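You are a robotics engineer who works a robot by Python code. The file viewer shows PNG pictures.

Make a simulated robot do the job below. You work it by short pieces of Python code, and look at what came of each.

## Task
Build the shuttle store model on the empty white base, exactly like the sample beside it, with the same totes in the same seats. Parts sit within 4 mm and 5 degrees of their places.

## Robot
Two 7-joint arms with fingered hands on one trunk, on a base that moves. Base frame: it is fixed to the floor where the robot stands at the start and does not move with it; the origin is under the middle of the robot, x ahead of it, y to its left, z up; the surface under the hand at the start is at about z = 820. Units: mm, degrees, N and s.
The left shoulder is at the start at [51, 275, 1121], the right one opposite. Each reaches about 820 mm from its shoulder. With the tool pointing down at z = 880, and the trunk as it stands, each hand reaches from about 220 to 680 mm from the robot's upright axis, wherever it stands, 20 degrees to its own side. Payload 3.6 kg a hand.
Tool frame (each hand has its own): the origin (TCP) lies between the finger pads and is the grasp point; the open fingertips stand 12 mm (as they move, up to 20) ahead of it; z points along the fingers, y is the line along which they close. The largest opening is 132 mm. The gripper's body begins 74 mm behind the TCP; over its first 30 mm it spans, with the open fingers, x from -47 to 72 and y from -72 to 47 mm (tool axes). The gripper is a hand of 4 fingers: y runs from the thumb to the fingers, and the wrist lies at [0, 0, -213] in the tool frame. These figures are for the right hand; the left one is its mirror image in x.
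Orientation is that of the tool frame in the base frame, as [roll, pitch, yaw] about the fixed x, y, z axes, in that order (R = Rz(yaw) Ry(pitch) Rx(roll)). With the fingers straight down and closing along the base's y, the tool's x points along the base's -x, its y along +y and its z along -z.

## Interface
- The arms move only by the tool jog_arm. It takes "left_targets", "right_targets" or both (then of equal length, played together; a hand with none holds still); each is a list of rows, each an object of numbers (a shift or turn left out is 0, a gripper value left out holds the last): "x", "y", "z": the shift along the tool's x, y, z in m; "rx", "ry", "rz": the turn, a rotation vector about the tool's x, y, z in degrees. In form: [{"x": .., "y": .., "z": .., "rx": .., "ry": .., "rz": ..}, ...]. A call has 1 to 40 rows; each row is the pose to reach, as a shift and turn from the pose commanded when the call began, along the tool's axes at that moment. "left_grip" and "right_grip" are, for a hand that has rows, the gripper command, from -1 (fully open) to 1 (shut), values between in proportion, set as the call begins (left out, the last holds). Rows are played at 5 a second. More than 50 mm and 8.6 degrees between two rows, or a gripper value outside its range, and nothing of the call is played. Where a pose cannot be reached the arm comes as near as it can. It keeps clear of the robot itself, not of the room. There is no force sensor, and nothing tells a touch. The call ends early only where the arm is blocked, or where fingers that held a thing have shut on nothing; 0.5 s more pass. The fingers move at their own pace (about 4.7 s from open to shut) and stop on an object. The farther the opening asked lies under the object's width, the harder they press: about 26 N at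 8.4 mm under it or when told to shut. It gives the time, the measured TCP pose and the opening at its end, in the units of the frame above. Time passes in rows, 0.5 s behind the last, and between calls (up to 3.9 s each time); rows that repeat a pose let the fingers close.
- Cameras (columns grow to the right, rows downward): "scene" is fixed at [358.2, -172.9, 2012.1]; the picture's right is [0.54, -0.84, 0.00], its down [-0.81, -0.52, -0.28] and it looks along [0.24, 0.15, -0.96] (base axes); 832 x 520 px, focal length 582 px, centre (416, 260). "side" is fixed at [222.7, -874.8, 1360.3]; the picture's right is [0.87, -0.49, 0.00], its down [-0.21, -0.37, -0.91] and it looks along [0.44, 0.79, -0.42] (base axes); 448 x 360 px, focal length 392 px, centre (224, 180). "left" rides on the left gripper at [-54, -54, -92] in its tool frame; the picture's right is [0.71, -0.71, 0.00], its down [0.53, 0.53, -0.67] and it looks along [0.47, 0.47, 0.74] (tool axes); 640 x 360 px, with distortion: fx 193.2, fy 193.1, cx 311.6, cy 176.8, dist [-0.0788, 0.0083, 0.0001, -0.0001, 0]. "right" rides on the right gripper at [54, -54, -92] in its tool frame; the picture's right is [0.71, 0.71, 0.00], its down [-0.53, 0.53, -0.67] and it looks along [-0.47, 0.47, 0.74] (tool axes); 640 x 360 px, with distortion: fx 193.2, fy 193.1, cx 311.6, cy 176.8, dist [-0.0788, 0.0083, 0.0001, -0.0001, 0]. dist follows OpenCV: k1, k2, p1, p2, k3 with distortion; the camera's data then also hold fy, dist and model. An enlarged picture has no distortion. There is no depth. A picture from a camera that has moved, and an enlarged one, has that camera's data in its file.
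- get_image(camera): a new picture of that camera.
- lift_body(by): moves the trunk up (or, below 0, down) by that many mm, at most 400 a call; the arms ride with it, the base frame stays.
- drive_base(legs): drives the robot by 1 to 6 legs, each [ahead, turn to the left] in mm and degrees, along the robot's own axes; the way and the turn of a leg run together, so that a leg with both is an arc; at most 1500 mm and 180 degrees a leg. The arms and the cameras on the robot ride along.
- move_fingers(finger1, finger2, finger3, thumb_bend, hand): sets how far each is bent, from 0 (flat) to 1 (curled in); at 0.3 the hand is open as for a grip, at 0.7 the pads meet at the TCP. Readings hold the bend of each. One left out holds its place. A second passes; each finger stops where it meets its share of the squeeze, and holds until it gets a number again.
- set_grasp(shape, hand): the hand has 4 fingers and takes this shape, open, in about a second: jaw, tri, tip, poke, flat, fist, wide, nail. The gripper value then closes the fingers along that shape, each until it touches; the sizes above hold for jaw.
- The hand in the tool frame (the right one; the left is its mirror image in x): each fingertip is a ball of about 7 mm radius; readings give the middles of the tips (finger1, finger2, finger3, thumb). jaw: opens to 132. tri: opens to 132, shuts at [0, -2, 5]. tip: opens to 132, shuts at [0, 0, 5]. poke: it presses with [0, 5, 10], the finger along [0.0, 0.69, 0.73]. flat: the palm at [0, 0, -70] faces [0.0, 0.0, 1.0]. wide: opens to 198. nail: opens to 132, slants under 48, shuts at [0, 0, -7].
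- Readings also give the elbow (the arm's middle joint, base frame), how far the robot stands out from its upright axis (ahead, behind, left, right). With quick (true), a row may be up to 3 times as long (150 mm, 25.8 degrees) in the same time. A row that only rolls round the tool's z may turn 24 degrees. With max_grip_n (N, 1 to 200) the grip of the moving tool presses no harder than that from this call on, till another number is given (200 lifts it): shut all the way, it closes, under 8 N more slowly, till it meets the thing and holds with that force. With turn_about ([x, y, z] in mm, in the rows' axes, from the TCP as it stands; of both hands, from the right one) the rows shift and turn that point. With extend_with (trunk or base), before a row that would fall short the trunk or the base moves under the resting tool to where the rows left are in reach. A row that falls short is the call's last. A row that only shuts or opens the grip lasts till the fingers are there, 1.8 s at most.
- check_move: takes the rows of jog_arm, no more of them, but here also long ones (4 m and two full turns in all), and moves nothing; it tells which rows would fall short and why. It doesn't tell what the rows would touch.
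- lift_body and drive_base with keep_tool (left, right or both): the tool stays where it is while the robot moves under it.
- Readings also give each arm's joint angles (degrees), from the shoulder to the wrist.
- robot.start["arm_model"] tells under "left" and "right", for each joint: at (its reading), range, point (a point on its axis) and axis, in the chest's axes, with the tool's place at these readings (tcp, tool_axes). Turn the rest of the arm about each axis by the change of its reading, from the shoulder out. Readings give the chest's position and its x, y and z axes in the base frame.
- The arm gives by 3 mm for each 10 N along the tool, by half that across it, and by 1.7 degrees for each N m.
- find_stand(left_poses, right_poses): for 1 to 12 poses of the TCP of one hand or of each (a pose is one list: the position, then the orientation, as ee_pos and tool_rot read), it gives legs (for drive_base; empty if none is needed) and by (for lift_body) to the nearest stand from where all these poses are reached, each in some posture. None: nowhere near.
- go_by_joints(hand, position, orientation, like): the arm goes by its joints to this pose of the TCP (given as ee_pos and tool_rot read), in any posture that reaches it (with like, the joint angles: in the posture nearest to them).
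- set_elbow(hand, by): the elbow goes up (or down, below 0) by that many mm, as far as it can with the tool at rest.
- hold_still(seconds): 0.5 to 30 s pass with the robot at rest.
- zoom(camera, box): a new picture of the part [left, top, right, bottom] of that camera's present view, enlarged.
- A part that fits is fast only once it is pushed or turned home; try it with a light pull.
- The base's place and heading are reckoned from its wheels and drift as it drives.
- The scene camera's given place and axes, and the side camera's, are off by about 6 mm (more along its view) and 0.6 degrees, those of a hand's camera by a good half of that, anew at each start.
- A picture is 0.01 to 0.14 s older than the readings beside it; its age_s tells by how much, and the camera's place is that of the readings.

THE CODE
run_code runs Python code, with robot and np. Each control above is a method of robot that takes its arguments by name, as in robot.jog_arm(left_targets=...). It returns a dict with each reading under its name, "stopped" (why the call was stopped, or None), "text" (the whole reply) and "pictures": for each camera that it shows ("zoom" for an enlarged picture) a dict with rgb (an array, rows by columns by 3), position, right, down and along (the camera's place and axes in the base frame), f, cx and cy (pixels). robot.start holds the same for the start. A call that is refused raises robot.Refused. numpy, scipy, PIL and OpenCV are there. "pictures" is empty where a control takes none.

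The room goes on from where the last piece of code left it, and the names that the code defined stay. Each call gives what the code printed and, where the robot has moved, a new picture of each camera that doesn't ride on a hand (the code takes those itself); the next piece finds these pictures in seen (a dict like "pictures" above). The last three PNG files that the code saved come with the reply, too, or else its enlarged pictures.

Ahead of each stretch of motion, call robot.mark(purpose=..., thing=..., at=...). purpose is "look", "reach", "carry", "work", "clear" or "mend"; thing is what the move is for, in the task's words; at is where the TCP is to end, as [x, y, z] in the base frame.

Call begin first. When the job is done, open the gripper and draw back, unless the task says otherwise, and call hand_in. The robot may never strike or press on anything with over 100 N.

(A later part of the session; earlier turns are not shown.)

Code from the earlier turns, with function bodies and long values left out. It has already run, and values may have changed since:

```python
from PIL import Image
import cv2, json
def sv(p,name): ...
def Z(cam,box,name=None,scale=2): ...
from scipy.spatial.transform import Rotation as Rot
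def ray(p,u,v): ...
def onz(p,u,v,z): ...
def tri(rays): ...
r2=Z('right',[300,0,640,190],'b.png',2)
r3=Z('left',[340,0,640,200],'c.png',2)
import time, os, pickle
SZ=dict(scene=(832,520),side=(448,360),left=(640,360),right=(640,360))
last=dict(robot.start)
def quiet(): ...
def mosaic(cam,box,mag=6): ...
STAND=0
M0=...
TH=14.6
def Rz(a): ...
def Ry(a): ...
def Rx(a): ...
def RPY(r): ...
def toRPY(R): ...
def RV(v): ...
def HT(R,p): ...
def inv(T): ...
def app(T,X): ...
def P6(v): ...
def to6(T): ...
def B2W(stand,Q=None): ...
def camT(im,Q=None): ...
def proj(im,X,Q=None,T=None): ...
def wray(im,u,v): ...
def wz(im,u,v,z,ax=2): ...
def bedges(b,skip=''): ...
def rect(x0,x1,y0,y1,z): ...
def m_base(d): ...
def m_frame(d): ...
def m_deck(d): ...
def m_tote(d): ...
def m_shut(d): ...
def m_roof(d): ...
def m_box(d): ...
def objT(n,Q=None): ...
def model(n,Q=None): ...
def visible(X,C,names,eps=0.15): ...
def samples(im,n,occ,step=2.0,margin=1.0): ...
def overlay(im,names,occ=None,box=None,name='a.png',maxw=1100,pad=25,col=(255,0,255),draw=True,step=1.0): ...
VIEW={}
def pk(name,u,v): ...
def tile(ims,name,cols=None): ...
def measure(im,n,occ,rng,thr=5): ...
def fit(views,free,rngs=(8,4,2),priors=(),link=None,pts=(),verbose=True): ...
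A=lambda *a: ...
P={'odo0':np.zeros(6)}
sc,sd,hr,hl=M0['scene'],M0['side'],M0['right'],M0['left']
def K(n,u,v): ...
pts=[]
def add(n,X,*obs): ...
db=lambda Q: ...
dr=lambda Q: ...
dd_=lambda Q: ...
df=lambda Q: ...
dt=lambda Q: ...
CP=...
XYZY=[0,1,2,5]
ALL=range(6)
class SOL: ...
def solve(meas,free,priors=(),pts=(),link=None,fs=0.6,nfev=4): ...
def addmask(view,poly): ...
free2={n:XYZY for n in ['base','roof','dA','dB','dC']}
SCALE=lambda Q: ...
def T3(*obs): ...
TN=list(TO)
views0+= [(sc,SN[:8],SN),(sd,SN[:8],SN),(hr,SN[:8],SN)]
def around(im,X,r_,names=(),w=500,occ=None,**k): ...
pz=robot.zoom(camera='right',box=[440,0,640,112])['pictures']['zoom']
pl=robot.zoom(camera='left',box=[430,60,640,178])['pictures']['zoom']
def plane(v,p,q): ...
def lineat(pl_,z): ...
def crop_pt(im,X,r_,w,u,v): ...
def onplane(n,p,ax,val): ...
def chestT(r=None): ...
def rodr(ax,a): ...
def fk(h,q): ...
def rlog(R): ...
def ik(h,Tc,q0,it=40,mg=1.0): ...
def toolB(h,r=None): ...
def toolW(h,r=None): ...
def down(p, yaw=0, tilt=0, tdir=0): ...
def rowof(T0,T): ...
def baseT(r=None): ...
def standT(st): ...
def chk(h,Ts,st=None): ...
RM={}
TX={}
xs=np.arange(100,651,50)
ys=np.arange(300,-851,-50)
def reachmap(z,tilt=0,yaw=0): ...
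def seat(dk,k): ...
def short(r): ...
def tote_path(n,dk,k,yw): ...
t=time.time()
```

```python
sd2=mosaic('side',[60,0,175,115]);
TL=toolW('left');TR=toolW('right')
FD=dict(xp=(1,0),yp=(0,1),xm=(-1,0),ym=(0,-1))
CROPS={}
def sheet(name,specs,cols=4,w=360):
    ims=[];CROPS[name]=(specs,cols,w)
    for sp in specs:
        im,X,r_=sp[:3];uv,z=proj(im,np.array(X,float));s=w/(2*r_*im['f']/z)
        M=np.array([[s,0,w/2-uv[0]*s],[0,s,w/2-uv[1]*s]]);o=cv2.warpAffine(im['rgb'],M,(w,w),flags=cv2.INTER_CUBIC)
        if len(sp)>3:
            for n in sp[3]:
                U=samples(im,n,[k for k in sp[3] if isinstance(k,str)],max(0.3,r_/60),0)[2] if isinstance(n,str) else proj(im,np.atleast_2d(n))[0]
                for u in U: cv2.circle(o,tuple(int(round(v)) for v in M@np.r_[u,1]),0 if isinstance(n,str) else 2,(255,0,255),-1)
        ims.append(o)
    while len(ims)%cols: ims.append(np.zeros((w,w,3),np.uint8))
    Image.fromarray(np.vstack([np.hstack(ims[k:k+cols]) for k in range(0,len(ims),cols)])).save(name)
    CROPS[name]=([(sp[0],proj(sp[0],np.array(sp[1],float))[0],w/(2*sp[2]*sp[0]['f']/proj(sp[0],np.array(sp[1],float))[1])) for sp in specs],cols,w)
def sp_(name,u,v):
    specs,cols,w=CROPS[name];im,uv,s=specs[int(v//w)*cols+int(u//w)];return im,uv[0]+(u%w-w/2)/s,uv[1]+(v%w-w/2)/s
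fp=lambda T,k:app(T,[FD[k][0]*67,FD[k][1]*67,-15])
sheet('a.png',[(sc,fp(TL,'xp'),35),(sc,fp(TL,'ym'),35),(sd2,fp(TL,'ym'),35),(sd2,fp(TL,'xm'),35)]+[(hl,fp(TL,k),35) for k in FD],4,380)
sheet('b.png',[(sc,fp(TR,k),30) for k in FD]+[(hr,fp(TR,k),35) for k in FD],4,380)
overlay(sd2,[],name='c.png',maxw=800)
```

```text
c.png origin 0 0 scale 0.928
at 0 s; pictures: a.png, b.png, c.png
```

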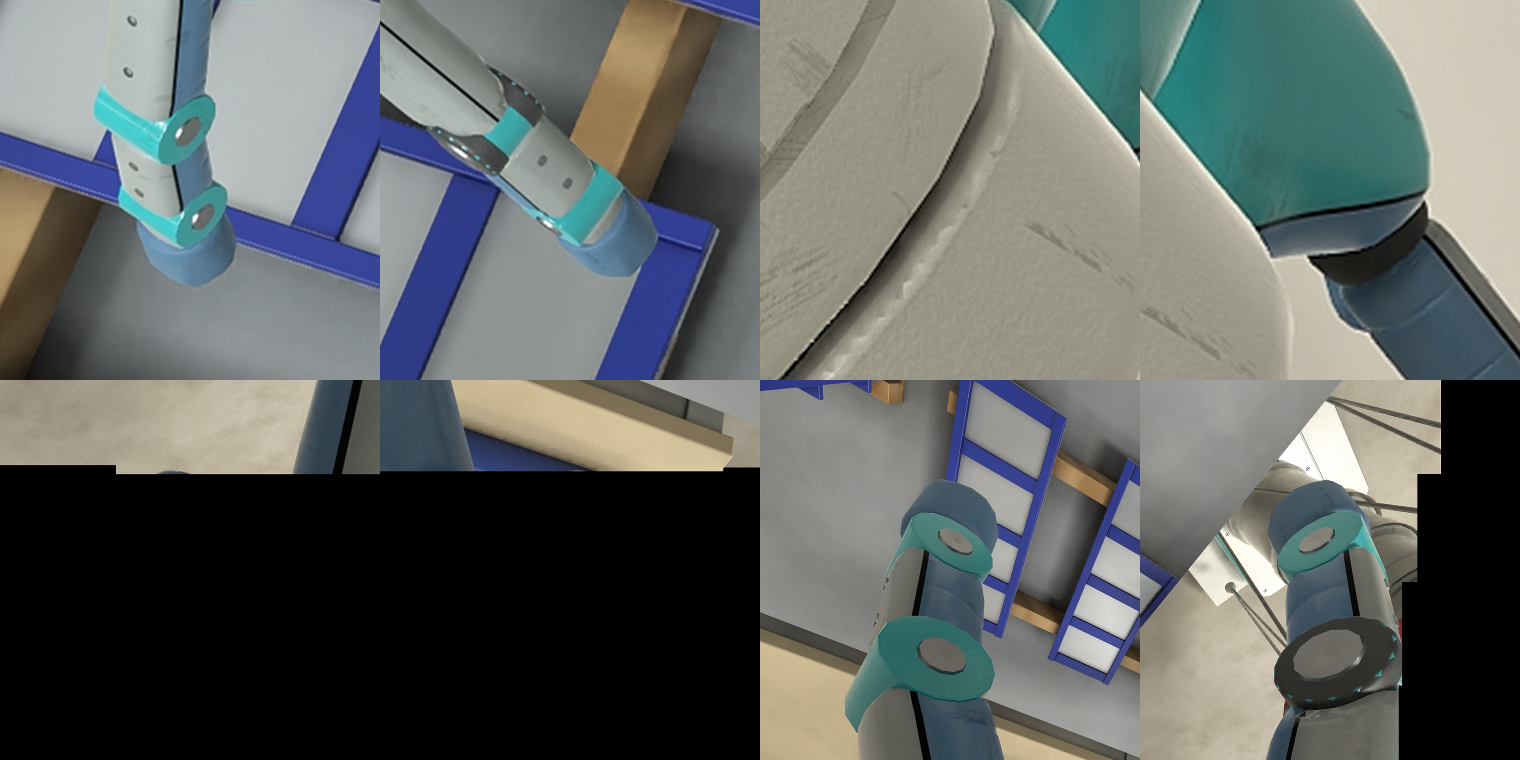

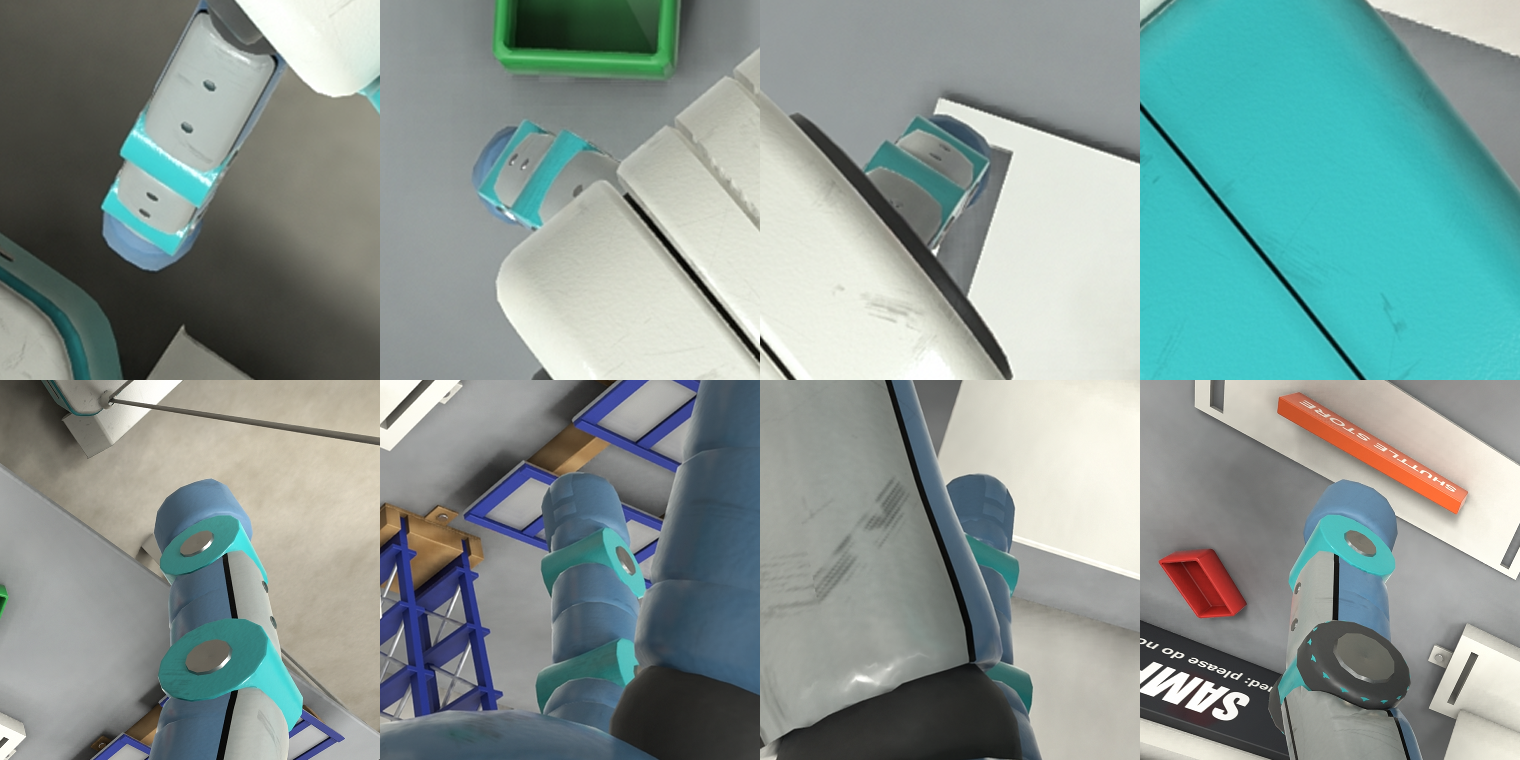

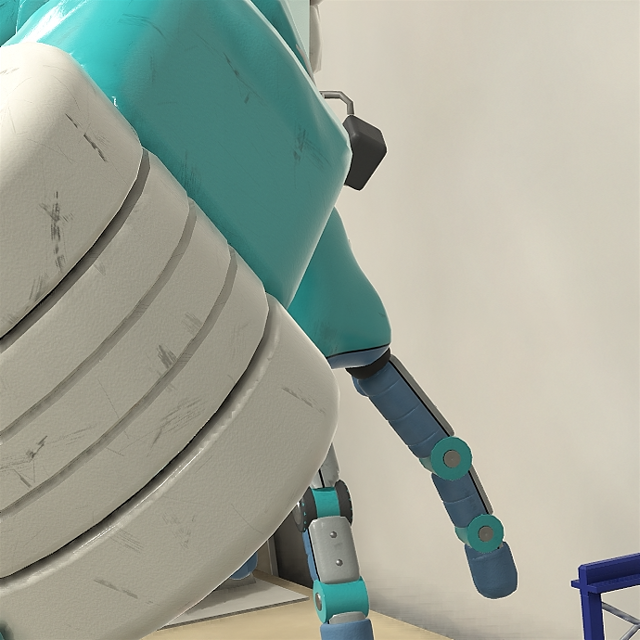

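```python
sdh=mosaic('side',[95,55,170,115]);hl2=mosaic('left',[220,195,410,290])
sheet('c.png',[(sdh,fp(TR,'ym'),35),(sdh,fp(TR,'xm'),35),(hl2,fp(TL,'xp'),35),(hl2,fp(TL,'yp'),35)],2,560)
```

```text
at 0 s; pictures: c.png
```

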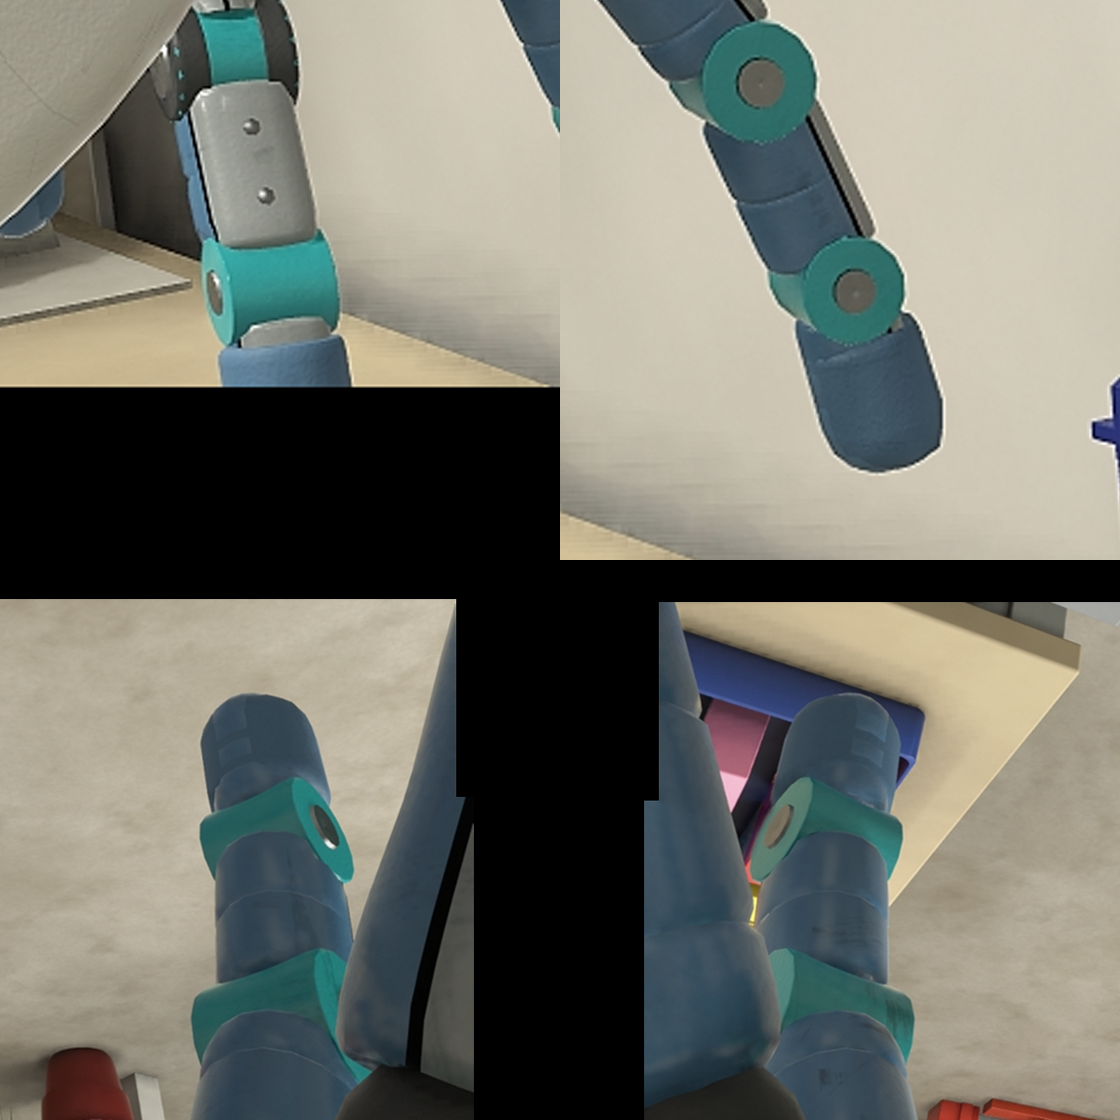

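```python
src4=r'''
def mount(h):
    s=1 if h=='right' else -1;a=np.radians(42);al=np.array([-s*np.sin(a)/2**.5,np.sin(a)/2**.5,np.cos(a)]);rt=np.array([1,s,0])/2**.5
    return HT(np.c_[rt,np.cross(al,rt),al],[54*s,-54,-92])
MOUNT={h:mount(h) for h in('left','right')}
def givenT(im):
    if '_T' not in im:
        R=np.c_[im['right'],im['down'],im['along']];u,s,vt=np.linalg.svd(R);im['_T']=HT(u@vt,im['position'])
    return im['_T']
NOM={}
def toolT(key,Q=None): return NOM[key]@P6((Q or P)[key])
def camT(im,Q=None):
    Q=Q or P
    if im['cam'] in('scene','side'): return HT(Rz(-TH),[0,0,0])@givenT(im)@P6(Q['c_'+im['cam']])
    return toolT(im['key'],Q)@MOUNT[im['cam']]@P6(Q['c_'+im['cam']])
'''
open('kit.py','a').write(src4)
oldL,oldR=camT(hl),camT(hr)
exec(src4)
for im in(hl,hl2,pl,r3):im['key']='tL0'
for im in(hr,pz,r2):im['key']='tR0'
NOM['tL0']=TL;NOM['tR0']=TR;P['tL0']=np.zeros(6);P['tR0']=np.zeros(6)
P['c_left']=to6(inv(TL@MOUNT['left'])@oldL);P['c_right']=to6(inv(TR@MOUNT['right'])@oldR)
print('given-camera tool vs reading',to6(inv(TL)@B2W(0)@givenT(hl)@inv(MOUNT['left'])),to6(inv(TR)@B2W(0)@givenT(hr)@inv(MOUNT['right'])))
P['fing']=A(61,9,-38,70,8,-12,70,-33,73,-24,58,-62,63,-52)
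FI=dict(h2=0,h3=3,a=6,b=8,c=10,d=12)
fpts=[]
def fadd(key,k,ft,p):
    u=np.array(FD[k]+(0,),float);v=np.cross([0,0,1],u);cam=app(inv(toolT(key)),camT(p[0])[:3,3]);sg=np.sign(cam@v)
    def X(Q):
        F=Q['fing'];j=FI.get(ft)
        x=u*72.7+[0,0,5.2] if ft=='tip' else (u*F[j]+sg*v*F[j+1]+[0,0,F[j+2]] if ft[0]=='h' else u*F[j]+[0,0,F[j+1]])
        return app(toolT(key,Q),x)
    fpts.append((p,None,X))
for key,sh,L in (('tR0','c.png',[('ym','h3',214,293),('ym','a',251,127),('ym','b',265,196),('xm','h2',761,84),('xm','h3',855,291),('xm','tip',881,416)]),
  ('tR0','b.png',[('xp','c',209,86),('xp','d',187,127),('xp','a',151,197),('xp','b',145,212),('yp','a',524,167),('yp','b',513,162),('yp','d',578,191),('xm','a',936,156),('xm','b',943,146),('xp','h3',195,542),('xp','h2',208,656),('yp','h3',625,560),('ym','h3',1360,543)]),
  ('tL0','a.png',[('xp','c',132,20),('xp','d',128,72),('xp','a',134,167),('xp','b',139,192),('xp','h2',188,131),('xp','h3',202,217),('ym','a',542,160),('ym','b',568,183),('ym','h3',1316,540)]),
  ('tL0','c.png',[('xp','h3',326,826),('yp','h3',779,826)])):
    for k,ft,u,v in L: fadd(key,k,ft,sp_(sh,u,v))
fadd('tL0','xm','h3',pk('L',939,486));fadd('tL0','xm','h2',pk('L',912,731))
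gl=to6(inv(TL)@B2W(0)@givenT(hl)@inv(MOUNT['left']));gr=to6(inv(TR)@B2W(0)@givenT(hr)@inv(MOUNT['right']))
TP=[('tL0',gl/2,[.7,.7,.7,.1,.1,.1]),('tR0',gr/2,[.7,.7,.7,.1,.1,.1])]
P['d_deck'][[2,3,5]]=[4,8.6,6.4]
for k in('dA','dB','dC'):P[k][2]-=0.4
for k,z_ in(('sd1',16),('sd2',71),('sd3',126)):P[k]=P['sbase']+A(0,0,z_,0,0,0)
free3=dict(free2);free3.update(tL0=ALL,tR0=ALL,fing=range(14))
s=fit(views0,free3,(2,1.5),CP+[SCALE]+TP,pts=fpts,verbose=False)
print(np.array([proj(p[0],X(P))[0]-p[1:] for p,_,X in fpts]).T)
for k in ['tL0','tR0','fing','c_scene','c_side','c_left','c_right','base','sbase','d_base','roof','d_deck','dA','dB','dC','f1','f2']:print(k,P[k],np.array([s.sd.get((k,j),0) for j in range(6)]) if k[0] in 'ct' else '')
```

```text
given-camera tool vs reading [-1.63 -1.41  0.55  0.04 -0.01  0.01] [-0.81  1.81  0.44  0.06 -0.22 -0.01]
[[-0.01  0.22  0.24 -0.15  0.75 -1.49  0.14 -0.15  0.66 -0.17  0.31  0.2  -0.07 -0.15  1.01  2.62 -1.57 -0.73  0.17 -0.23  0.17  0.13  0.93 -0.42  1.48  0.02
  -1.2  -0.36  0.95  0.28  1.3  -1.22]
 [-0.15  0.05  0.13 -0.03 -0.44  0.33 -0.28  0.45  0.03  0.8  -1.76 -1.59  0.41  0.04  0.64 -0.6  -0.48  0.12  0.89  0.26 -0.3  -0.74 -0.13  0.16  0.03  0.68
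  -0.02  0.63 -0.81  0.13 -0.57  0.38]]
tL0 [-0.94 -0.74  0.21 -0.09 -0.01  0.07] [0.54 0.5  0.5  0.06 0.06 0.07]
tR0 [-0.19  0.95  0.3   0.06 -0.22 -0.09] [0.53 0.5  0.5  0.06 0.07 0.07]
fing [ 59.09   7.2  -39.25  69.12   7.02 -12.82  69.1  -32.73  72.05 -24.72  49.83 -66.76  56.94 -56.3 ] 
c_scene [ 3.54 -4.03 -3.6  -0.19 -0.05 -0.07] [0.57 0.63 0.68 0.02 0.02 0.06]
c_side [-0.56  1.    4.55 -0.17  0.08  0.04] [1.14 0.65 0.68 0.02 0.06 0.03]
c_left [-1.74 -4.42  4.25 -0.01 -0.15 -0.14] [0.13 0.27 0.28 0.06 0.07 0.04]
c_right [-3.89 -2.74 -6.9  -0.07  0.11  0.12] [0.13 0.29 0.28 0.06 0.06 0.04]
base [ 609.27 -119.78  845.46    0.      0.     -0.04] 
sbase [ 798.78 -509.92  955.4     0.      0.     -0.06] 
d_base [ 55.03  60.05 145.05  25.65 125.    40.24   4.08  41.78   3.8  112.02 163.86] 
roof [ 433.04 -379.33  819.45    0.      0.     -0.28] 
d_deck [ 39.8  119.86   3.54   8.3    7.62   6.01  55.93  21.25] 
dA [389.53 239.82 850.42   0.     0.    -0.06] 
dB [524.49 239.74 850.28   0.     0.    -0.07] 
dC [659.61 240.67 849.86   0.     0.    -0.07] 
f1 [ 799.77  176.35 1035.18   -1.68    0.02   -0.05] 
f2 [ 799.68  106.32 1035.22   -1.69    0.11   -0.08]
at 0 s; pictures: none, as the robot has not moved
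```

```python
src5=r'''
def interp(Ta,Tb,s):
    return HT(Ta[:3,:3]@Rot.from_rotvec(s*Rot.from_matrix(Ta[:3,:3].T@Tb[:3,:3]).as_rotvec()).as_matrix(),Ta[:3,3]*(1-s)+Tb[:3,3]*s)
def ang(Ta,Tb): return np.degrees(np.linalg.norm(Rot.from_matrix(Ta[:3,:3].T@Tb[:3,:3]).as_rotvec()))
def dist(Ta,Tb): return max(np.linalg.norm(Ta[:3,3]-Tb[:3,3]),ang(Ta,Tb)*6)
def path(Ts,rad=40,vmax=47,v0=12,v1=8,acc=14):
    rad=np.broadcast_to(rad,max(0,len(Ts)-2));D=[Ts[0]]
    L=[max(dist(a,b),1e-6) for a,b in zip(Ts,Ts[1:])]
    for k in range(1,len(Ts)-1):
        ra=min(rad[k-1],L[k-1]*(0.5 if k>1 else 0.9));rb=min(rad[k-1],L[k]*(0.5 if k<len(Ts)-2 else 0.9))
        a=interp(Ts[k],Ts[k-1],ra/L[k-1]);b=interp(Ts[k],Ts[k+1],rb/L[k])
        D+=[interp(interp(a,Ts[k],s),interp(Ts[k],b,s),s) for s in np.linspace(0,1,13)]
    D.append(Ts[-1]);s=np.r_[0,np.cumsum([dist(a,b)+1e-9 for a,b in zip(D,D[1:])])]
    g=np.linspace(0,s[-1],400);v=np.minimum(vmax,np.minimum(np.sqrt((v0/2)**2+acc*g*(v0/12)),np.sqrt((v1/2)**2+acc*(s[-1]-g)*(v1/12))))
    t=np.r_[0,np.cumsum(np.diff(g)/((v[1:]+v[:-1])/2))];n=max(1,int(np.ceil(t[-1])))
    out=[]
    for x in np.interp(np.linspace(0,t[-1],n+1)[1:],t,g):
        k=min(len(s)-2,np.searchsorted(s,x,side='right')-1);out.append(interp(D[k],D[k+1],min(1,(x-s[k])/(s[k+1]-s[k]))))
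    return out
def upd(r):
    for k,v in r.items():
        if k!='pictures': last[k]=v
    if r.get('stopped'): print('STOPPED:',r['stopped'])
    return r
def gv(gap): return float(np.clip(1-gap/66,-1,1))
def mark(purpose,thing,T):
    p=T[:3,3] if np.ndim(T)==2 else T
    robot.mark(purpose=purpose,thing=thing,at=[float(round(v,1)) for v in app(inv(B2W(STAND)),p)])
def check(h,rows):
    return robot.check_move(**{h+'_targets':[rowof(CMD[h],T) for T in rows]})['text'].split('\n')[0]
def play(rows,grip={},force=None,chk=True):
    n=max(len(v) for v in rows.values());kw={};assert n<=40,n
    for h,v in rows.items():
        v=list(v)+[v[-1]]*(n-len(v));kw[h+'_targets']=[rowof(CMD[h],T) for T in v]
    if chk:
        t=robot.check_move(**kw)['text'].split('\n')[0]
        if 'every row is in reach' not in t: raise RuntimeError('not moved: '+t)
    for h,g in grip.items(): kw[h+'_grip']=g
    if force: kw['max_grip_n']=force
    r=upd(robot.jog_arm(**kw))
    for h,v in rows.items():
        CMD[h]=v[-1].copy()
        print('%s: %d rows, t=%.1f read-cmd'%(h,n,r['clock']),dW(toolW(h),CMD[h]),'gap',r[h+'_finger_gap'],'elbow',app(B2W(STAND),r[h+'_elbow']).round(),'q',np.round(r[h+'_joint angles']))
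    known=('clock','left_','right_','trunk travel','robot x','stands out','chest ')
    ex=[l for l in r['text'].split('\n') if not l.startswith(known)]
    if ex: print('  ',ex)
    if r.get('stopped'): raise RuntimeError('stopped')
    return r
def dW(Ta,Tb):
    # world shift and turn that takes Tb to Ta
    return np.r_[Ta[:3,3]-Tb[:3,3],np.degrees(Rot.from_matrix(Ta[:3,:3]@Tb[:3,:3].T).as_rotvec())]
def sh(T,x=0,y=0,z=0): return HT(T[:3,:3],T[:3,3]+[x,y,z])
def pixbox(cam,X,Tcam,pad=6):
    c=app(inv(Tcam),X);c=c[c[:,2]>10];x=c[:,:2]/c[:,2:]
    if cam in('left','right'):
        r2=np.minimum((x**2).sum(1,keepdims=True),5);uv=x*(1-0.0788*r2+0.0083*r2**2)*193.2+[311.6,176.8]
    else: uv=x*dict(scene=582.5,side=392.5)[cam]+np.array(SZ[cam])/2
    uv=np.clip(uv,0,SZ[cam]);return np.r_[uv.min(0)-pad,uv.max(0)+pad]
def corners(names): return np.vstack([app(objT(n),model(n)[1].reshape(-1,3)) for n in names])
NK=[0]
def fixshot(cam,names,pad=8,mag=6): return mosaic(cam,pixbox(cam,corners(names),camT(M0[cam]),pad),mag)
def handmask(im,h):
    Tt=toolT(im['key']);m=np.zeros(im['rgb'].shape[:2],np.uint8);Tc=camT(im)
    def ball(X,r):
        S_=X+r*SPH;uv,z=proj(im,app(Tt,S_),T=Tc)
        if (z>3).all(): cv2.fillConvexPoly(m,cv2.convexHull(np.clip(uv,-2e4,2e4).astype(np.int32)),1)
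    for tip in np.array(last[h+'_fingertips']):
        u=np.r_[tip[:2],0];k=np.abs(u).argmax();u=np.eye(3)[k]*np.sign(u[k]);b=u*30+[0,0,-80]
        for s in np.linspace(0,1,16): ball(b*(1-s)+tip*s+u*7*np.sin(np.pi*s),12.5 if s<0.9 else 10.5)
    ball(np.array([0,0,-105.]),42);im['mask']=m
SPH=np.random.RandomState(0).randn(120,3);SPH/=np.linalg.norm(SPH,axis=1)[:,None]
def newkey(h):
    NK[0]+=1;key='t%s%d'%(h[0],NK[0]);p=robot.get_image(camera=h)['pictures'][h]
    NOM[key]=interp(toolW(h),B2W(STAND)@givenT(p)@inv(MOUNT[h]),0.5);P[key]=np.zeros(6);return key
def handshot(h,box=(130,0,500,270),mag=4,key=None):
    key=key or newkey(h);im=mosaic(h,box,mag);im['key']=key;handmask(im,h);return im
def tprior(key,s=1.0): return (key,np.zeros(6),np.array([1.5,1.5,1.5,.2,.2,.2])*s)
'''
open('kit.py','a').write(src5);exec(src5)
ZT=819.7
for n in TN:P[n][2]=ZT;P[n][1]-=3
s=fit([(sc,TN,[]),(sd,['green','purple','red','orange','shuttle'],[]),(hr,['green','red','orange','shuttle'],[])],{**{n:[0,1,5] for n in TN},'d_tote':range(4),'d_shut':range(4)},(6,4,3),verbose=False)
for k in TN+['d_tote','d_shut']:print(k,P[k])
solve([],{'table':[0,1,5],'d_table':[0,1]},[],[p for p in pts if p[1]=='table' and p[0][0]['cam']=='scene']);print('table edge',P['table'][0]-P['d_table'][0])
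for a1 in((880,780),(930,780)):
    for a2 in((945,283),(843,340)):
        w_=[plane('r1',(986,692),a1),plane('r3',(482,172),a2)];print(lineat(w_,224),lineat(w_,740),lineat(w_,820))
CMD={'left':down(toolT('tL0')[:3,3],-TH),'right':down(toolT('tR0')[:3,3],-TH)}
Tg=down(P['green'][:3]+[0,0,28],P['green'][5])
rl=path([CMD['left'],sh(Tg,z=130),sh(Tg,z=35)],rad=80)
rr_=path([CMD['right'],B2W(0)@down([400,-400,990],50)],vmax=36)
print(len(rl),len(rr_),check('left',rl),check('right',rr_))
```

```text
green [ 447.82 -118.05  819.7     0.      0.     15.76]
purple [ 677.   -347.93  819.7     0.      0.     -4.95]
red [ 637.76 -505.31  819.7     0.      0.     34.75]
orange [ 617.34 -636.11  819.7     0.      0.    -11.88]
black [ 896.36 -213.95  819.7     0.      0.    -16.28]
shuttle [ 511.97 -612.64  819.7     0.      0.     -2.72]
d_tote [29.5  19.62 24.15  2.37]
d_shut [29.76 18.36  3.91 17.58]
table edge 332.2571389664067
[ 119.58 -160.11  224.  ] [ 113.4  -137.88  740.  ] [ 112.44 -134.44  820.  ]
[ 126.42 -162.47  224.  ] [  74.98 -124.59  740.  ] [  67.   -118.72  820.  ]
[ 118.36 -160.97  224.  ] [  77.34 -163.42  740.  ] [  70.98 -163.8   820.  ]
[ 129.01 -161.11  224.  ] [   3.19 -162.49  740.  ] [ -16.32 -162.71  820.  ]
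16 14 every row is in reach every row is in reach
at 0 s; pictures: scene, side
```

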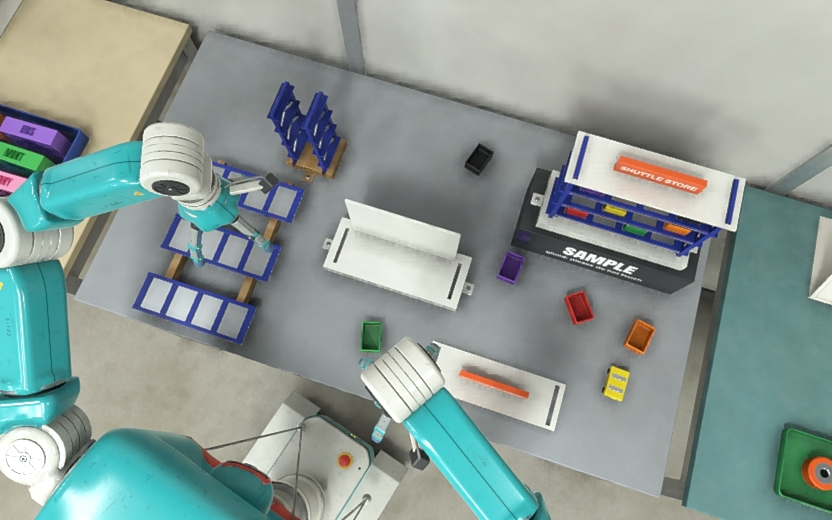

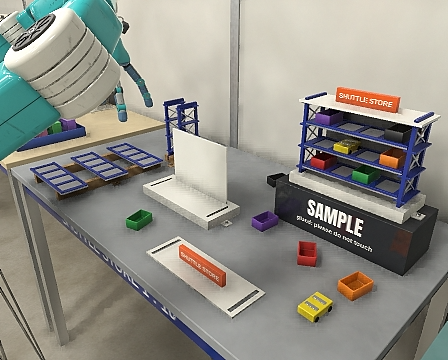

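```python
VIEW['W']=(sd,0,550,0.448)
for a3 in(((0,315),(120,560)),((0,362),(110,560))):
    p3=plane('W',*a3)
    for a1 in((880,780),(930,780)):
        for a2 in((945,283),(843,340)):
            w_=[plane('r1',(986,692),a1),plane('r3',(482,172),a2)];X=Rz(-TH)@lineat(w_,740);print(a3,lineat(w_,740),p3[0]@X-p3[1])
for st in [(155,72,25,160),(155,72,25,120),(152,77,27,150)]:
    print(st)
    for n,dk,k in (('red','dB',1),('shuttle','dA',2),('orange','dA',4),('purple','dC',1),('black','dC',4)):
        print('  ',n,short(chk('right',[down([620,-350,1050],90)]+tote_path(n,dk,k,90),st)))
    print('   f1',short(chk('right',[down([799,176,1080],90),down([799,176,1036],90),down([799,176,1110],90),down([609,5,1110],90),down([609,5,1036],90),down([609,-245,1110],90),down([609,-245,1036],90)],st)))
```

```text
((0, 315), (120, 560)) [ 113.4  -137.88  740.  ] 53.048559124353744
((0, 315), (120, 560)) [  74.98 -124.59  740.  ] 88.30039732028823
((0, 315), (120, 560)) [  77.34 -163.42  740.  ] 92.75136271863533
((0, 315), (120, 560)) [   3.19 -162.49  740.  ] 165.08394842923397
((0, 362), (110, 560)) [ 113.4  -137.88  740.  ] 43.08273475796207
((0, 362), (110, 560)) [  74.98 -124.59  740.  ] 77.45978710241991
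((0, 362), (110, 560)) [  77.34 -163.42  740.  ] 83.29925336556039
((0, 362), (110, 560)) [   3.19 -162.49  740.  ] 154.81144765183274
(155, 72, 25, 160)
   red ok
   shuttle ok
   orange ok
   purple row 8 (row 8: the arm is stretched; short by 34.0 mm and 0.0 degrees; the last pose is in reach with the trunk moved by 
   black row 3 (row 3: the arm is stretched; short by 22.0 mm and 0.0 degrees; another posture of the arm reaches the last pose
   f1 ok
(155, 72, 25, 120)
   red ok
   shuttle ok
   orange ok
   purple ok
   black ok
   f1 ok
(152, 77, 27, 150)
   red ok
   shuttle ok
   orange ok
   purple ok
   black row 3 (row 3: the arm is stretched; short by 10.0 mm and 0.0 degrees; another posture of the arm reaches the last pose
   f1 ok
at 0 s; pictures: scene, side
```

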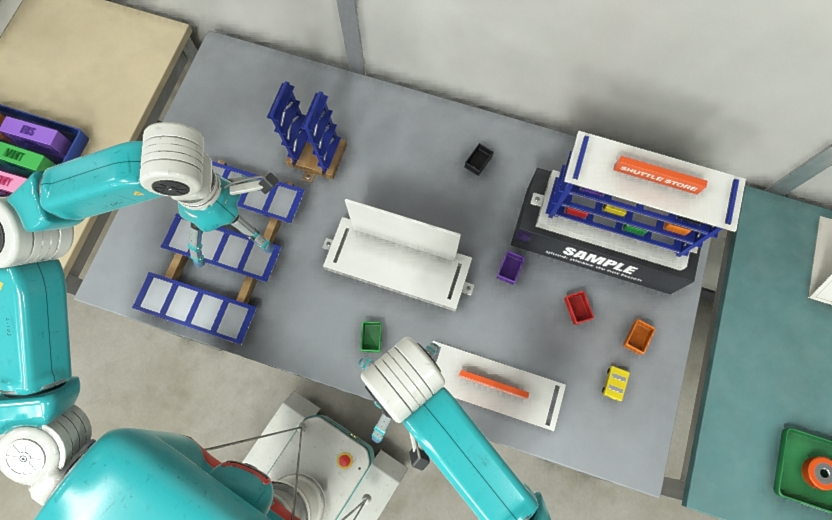

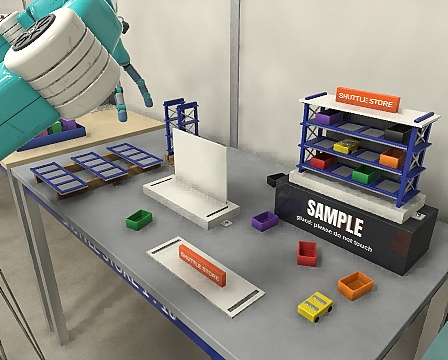

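```python
mark('reach','green tote',Tg)
play({'left':rl,'right':rr_},{'left':gv(78),'right':gv(78)},chk=False)
print(last['text'])
iL=handshot('left',(0,0,640,290),3)
s=fit([(iL,['base','roof','green'],[])],{iL['key']:ALL},(10,5,2),[tprior(iL['key'])])
print('seen-cmd',dW(toolT(iL['key']),CMD['left']))
overlay(iL,['base','roof','green','dA','dB'],name='a.png',box=[0,0,9999,9999],maxw=1300)
```

```text
left: 16 rows, t=4.2 read-cmd [-1.47  1.58  0.9  -0.18  0.26 -0.26] gap 77.6 elbow [ 416.  164. 1168.] q [102.  24. -91.  81. -76.  74.  15.]
right: 16 rows, t=4.2 read-cmd [-0.88  2.19  3.1   0.03 -0.22  0.1 ] gap 78.7 elbow [  10. -583. 1201.] q [ 89.  94. -76. 114. -73.  89.  79.]
   ["left joints allow a turn about the tool's z of: [180.0, -170.0]", "right joints allow a turn about the tool's z of: [90.0, -250.0]"]
clock: 4.2
left_ee_pos: [461.3, -0.2, 883.6]
left_tool_rot: [-179.9, -0.3, -149.9]
left_finger_gap: 77.6
left_shape: jaw
left_bend: [0.46, 0.46, 0.46, 0.46]
left_fingertips: [[-46.2, 0.2, 4.9], [-0.4, 44.8, 4.9], [46.3, 0.5, 5.0], [0.4, -45.8, 5.1]]
left_joint angles: [102.4, 23.7, -91.4, 80.9, -75.9, 74.5, 14.9]
left_elbow: [361.5, 263.3, 1167.7]
right_ee_pos: [398.6, -398.1, 993.1]
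right_tool_rot: [-179.9, 0.2, -129.9]
right_finger_gap: 78.7
right_shape: jaw
right_bend: [0.46, 0.46, 0.46, 0.47]
right_fingertips: [[46.0, 0.5, 5.0], [-0.3, 46.2, 4.7], [-46.1, 0.6, 5.0], [0.4, -46.4, 5.3]]
right_joint angles: [89.0, 93.8, -75.6, 113.5, -73.0, 89.3, 78.9]
right_elbow: [156.7, -561.2, 1201.1]
left joints allow a turn about the tool's z of: [180.0, -170.0]
right joints allow a turn about the tool's z of: [90.0, -250.0]
trunk travel left (down, up): [-373.0, 303.0]
robot x, y, heading: [0.6, -2.5, -0.3]
stands out: [566.0, 251.0, 348.0, 633.0]
chest position: [12.1, 0.7, 1095.0]
chest axes: [[0.9987, 0.0, -0.0512], [0.0, 1.0, 0.0001], [0.0512, -0.0001, 0.9987]]
left/base 133/134 0.06; left/roof 220/246 0.09; left/green 131/253 0.71
seen-cmd [-0.32  0.65  1.27 -0.06  0.06 -0.12]
a.png origin 0 0 scale 0.599
at 4 s; pictures: scene, side, a.png
```

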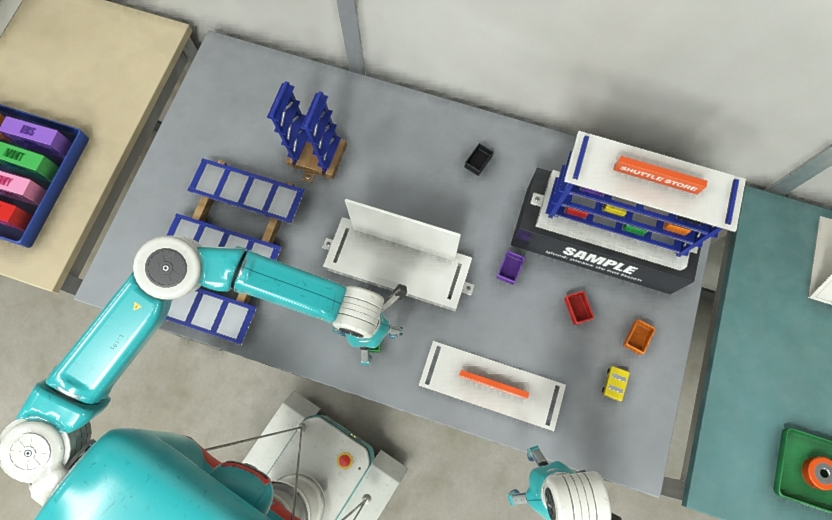

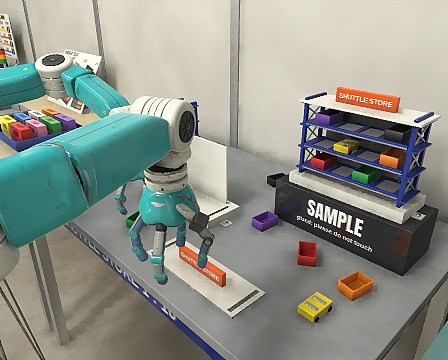

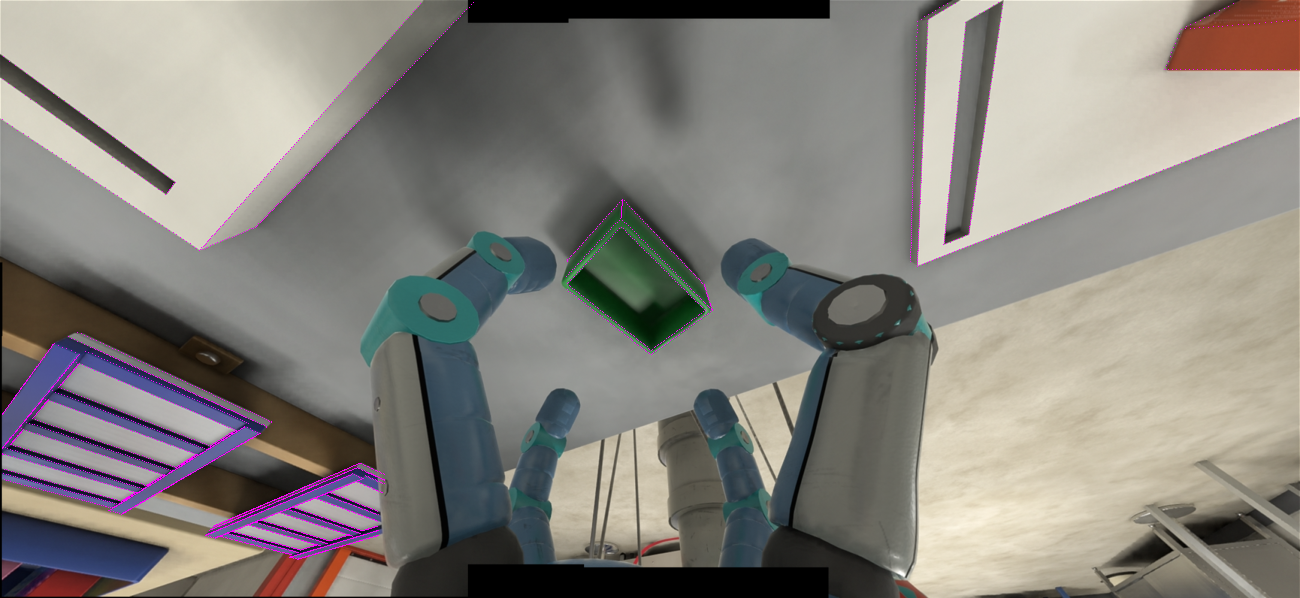

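```python
def intool(key,p,ax,val):
    o,dv=wray(*p);Ti=inv(toolT(key));o=app(Ti,o);dv=Ti[:3,:3]@dv;return o+dv*(val-o[ax])/dv[ax]
print('hub2',intool(iL['key'],pk('a.png',435,306),1,-7.2),'hub3',intool(iL['key'],pk('a.png',501,252),1,-7.0))
iL1=iL
ERR={'left':np.zeros(6),'right':np.zeros(6)}
def seterr(h,key): ERR[h]=dW(toolT(key),CMD[h]);print(h,'seen-cmd',ERR[h])
def cm(h,T): return HT(RV(-ERR[h][3:])@T[:3,:3],T[:3,3]-ERR[h][:3])
def est(h): return HT(RV(ERR[h][3:])@CMD[h][:3,:3],CMD[h][:3,3]+ERR[h][:3])
seterr('left',iL['key'])
Tg=cm('left',down(P['green'][:3]+[0,0,21],P['green'][5]))
mark('reach','green tote',Tg)
play({'left':path([CMD['left'],Tg])})
play({'left':[Tg]},{'left':1},force=10)
print(last['left_fingertips'],last['left_bend'])
iL=handshot('left',(60,0,600,260),3)
s=fit([(iL,['base','roof','green'],[])],{iL['key']:ALL,'green':XYZY},(10,5,2),[tprior(iL['key'])])
seterr('left',iL['key']);print(P['green'])
overlay(iL,['base','roof','green'],name='a.png',box=[0,0,9999,9999],maxw=1000)
```

```text
hub2 [-58.45  -7.2  -38.72] hub3 [-55.17  -7.   -10.84]
left seen-cmd [-0.32  0.65  1.27 -0.06  0.06 -0.12]
left: 5 rows, t=5.5 read-cmd [-2.05 -0.39  1.57 -0.14  0.35 -0.38] gap 77.6 elbow [ 415.  156. 1146.] q [ 99.  21. -94.  79. -79.  71.  15.]
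   ["left joints allow a turn about the tool's z of: [180.0, -160.0]"]
left: 1 rows, t=7.7 read-cmd [-1.93 -0.32  1.97 -0.23  0.32 -0.38] gap 42.5 elbow [ 415.  156. 1146.] q [ 99.  21. -94.  79. -79.  71.  15.]
   ["left joints allow a turn about the tool's z of: [180.0, -160.0]"]
[[-34.5, -0.1, 5.4], [0.7, 25.3, 5.9], [33.5, -0.1, 4.7], [0.5, -23.1, 5.0]] [0.54, 0.59, 0.54, 0.6]
left/base 44/48 0.12; left/roof 181/189 0.08; left/green 37/92 0.51
left seen-cmd [-0.65 -0.31  1.52 -0.14  0.13 -0.24]
[ 446.14 -117.16  818.29    0.      0.     16.53]
a.png origin 0 0 scale 0.522
at 8 s; pictures: scene, side, a.png
```

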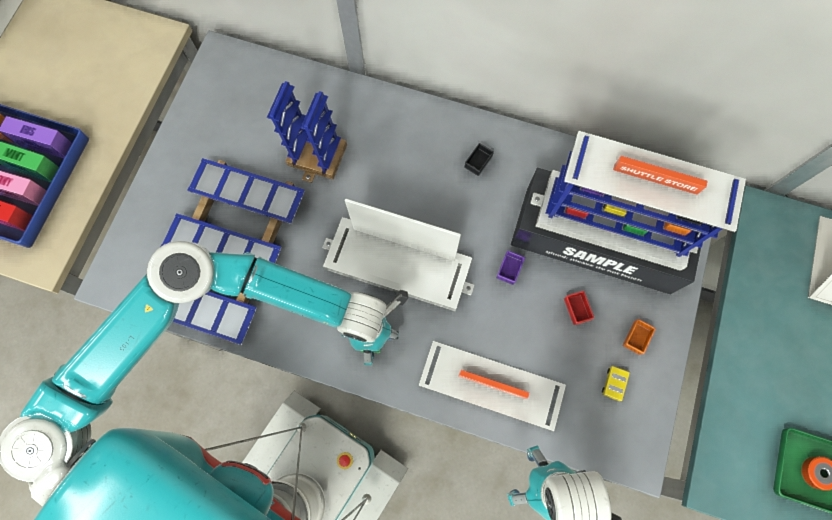

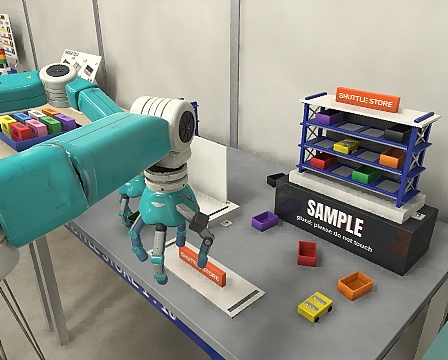

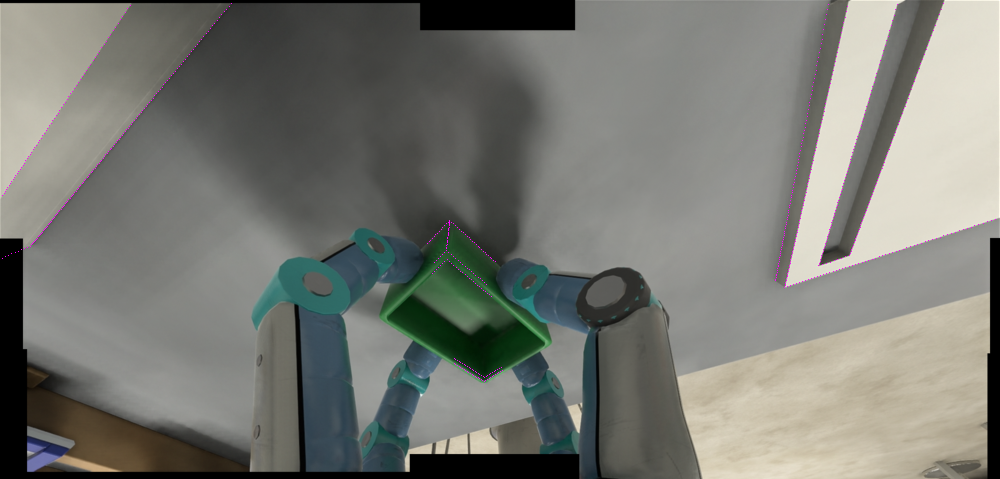

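```python
k_=iL['key'];print(intool(k_,pk('a.png',318,283),1,-7.2),intool(k_,pk('a.png',376,243),1,-7.0),intool(k_,pk('a.png',605,290),0,-9.3),intool(k_,pk('a.png',530,282),0,-7.0))
iL2=iL
q=seat('dB',3);Tp=cm('left',down(q+[0,0,21],0))
mark('carry','green tote',Tp)
play({'left':path([CMD['left'],sh(CMD['left'],z=85),sh(Tp,z=55),sh(Tp,z=12)],rad=50,v0=8)})
print(last['left_fingertips'])
iL=handshot('left',(100,0,540,260),3)
s=fit([(iL,['dA','dB','dC'],[])],{iL['key']:ALL},(8,4,2),[tprior(iL['key'])]);seterr('left',iL['key'])
P['green']=to6(toolT(iL['key'])@inv(toolT(iL2['key']))@objT('green'))
overlay(iL,['dA','dB','dC','green'],name='a.png',box=[0,0,9999,9999],maxw=1200)
```

```text
[-53.54  -7.2  -35.83] [-46.94  -7.    -8.05] [ -9.3  -48.64 -35.31] [ -7.   -31.82 -12.13]
STOPPED: stopped in row 7 (left hand): the held thing left the tool; the commanded pose is now the measured one
left: 18 rows, t=9.7 read-cmd [ -65.88 -282.27   40.94    0.02    0.33   13.26] gap 18.1 elbow [ 420.  209. 1195.] q [104.  34. -89.  89. -74.  78.  11.]
   ["left joints allow a turn about the tool's z of: [180.0, -200.0]", 'stopped in row 7 (left hand): the held thing left the tool; the commanded pose is now the measured one']
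Traceback (most recent call last):
  File "code29", line 6, in <module>
    play({'left':path([CMD['left'],sh(CMD['left'],z=85),sh(Tp,z=55),sh(Tp,z=12)],rad=50,v0=8)})
    ~~~~^^^^^^^^^^^^^^^^^^^^^^^^^^^^^^^^^^^^^^^^^^^^^^^^^^^^^^^^^^^^^^^^^^^^^^^^^^^^^^^^^^^^^^^
RuntimeError: stopped
at 10 s; pictures: scene, side
```

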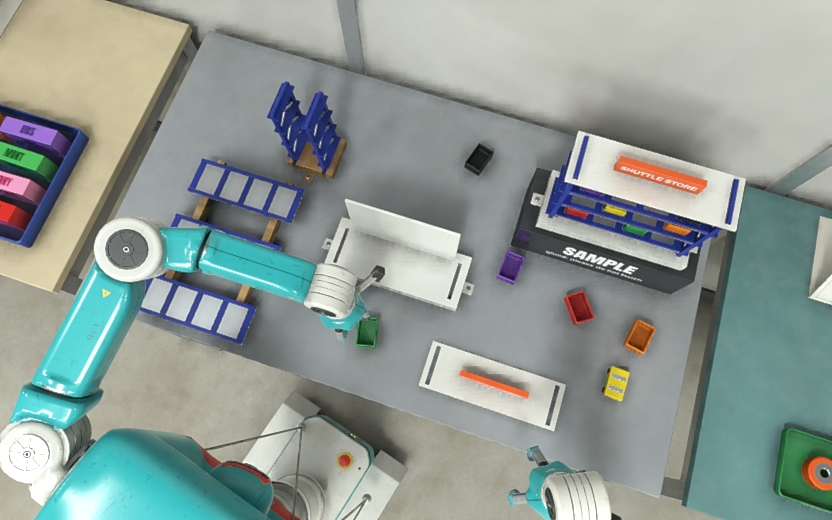

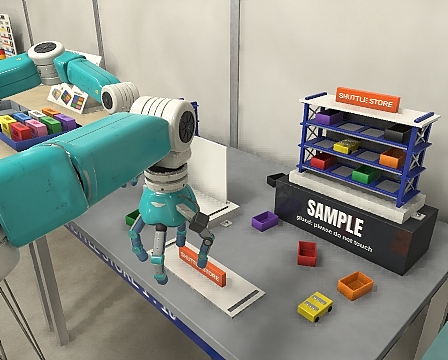

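```python
print(last['text'])
iL3=handshot('left',(60,0,600,290),3)
s=fit([(iL3,['base','roof','dA','dB'],[])],{iL3['key']:ALL},(10,5,2),[tprior(iL3['key'])])
print(dW(toolT(iL3['key']),toolW('left')))
overlay(iL2,[],name='a.png',box=[430,380,1380,920],maxw=1400)
overlay(iL3,['base','roof'],name='b.png',box=[0,0,9999,9999],maxw=1400)
```

```text
clock: 9.7
left_ee_pos: [462.1, 47.8, 926.7]
left_tool_rot: [179.8, -0.2, -151.9]
left_finger_gap: 18.1
left_shape: jaw
left_bend: [0.62, 0.66, 0.62, 0.66]
left_fingertips: [[-18.9, 0.2, 4.9], [0.8, 12.9, 5.5], [19.3, 0.7, 5.5], [-0.1, -13.4, 5.3]]
left_joint angles: [104.2, 33.6, -89.0, 88.7, -74.1, 78.1, 11.4]
left_elbow: [353.5, 308.1, 1194.9]
right_ee_pos: [398.6, -398.0, 993.2]
right_tool_rot: [-179.9, 0.2, -129.9]
right_finger_gap: 78.7
right_shape: jaw
right_bend: [0.46, 0.46, 0.46, 0.47]
right_fingertips: [[46.0, 0.5, 5.0], [-0.3, 46.2, 4.7], [-46.1, 0.6, 5.0], [0.4, -46.4, 5.3]]
right_joint angles: [89.0, 93.8, -75.6, 113.5, -73.0, 89.3, 78.9]
right_elbow: [156.7, -561.2, 1201.1]
left joints allow a turn about the tool's z of: [180.0, -200.0]
trunk travel left (down, up): [-373.0, 303.0]
robot x, y, heading: [0.6, -2.5, -0.3]
stands out: [564.0, 251.0, 376.0, 633.0]
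chest position: [12.2, 0.9, 1095.0]
chest axes: [[0.9987, 0.0, -0.0513], [0.0, 1.0, -0.0001], [0.0513, 0.0001, 0.9987]]
stopped in row 7 (left hand): the held thing left the tool; the commanded pose is now the measured one
left/base 149/151 0.17; left/roof 167/170 0.20; left/dA 599/676 0.33; left/dB 866/956 0.44
[-0.45 -0.43 -0.11  0.05  0.02 -0.02]
a.png origin 430 380 scale 1.474
b.png origin 0 0 scale 0.733
at 10 s; pictures: a.png, b.png
```

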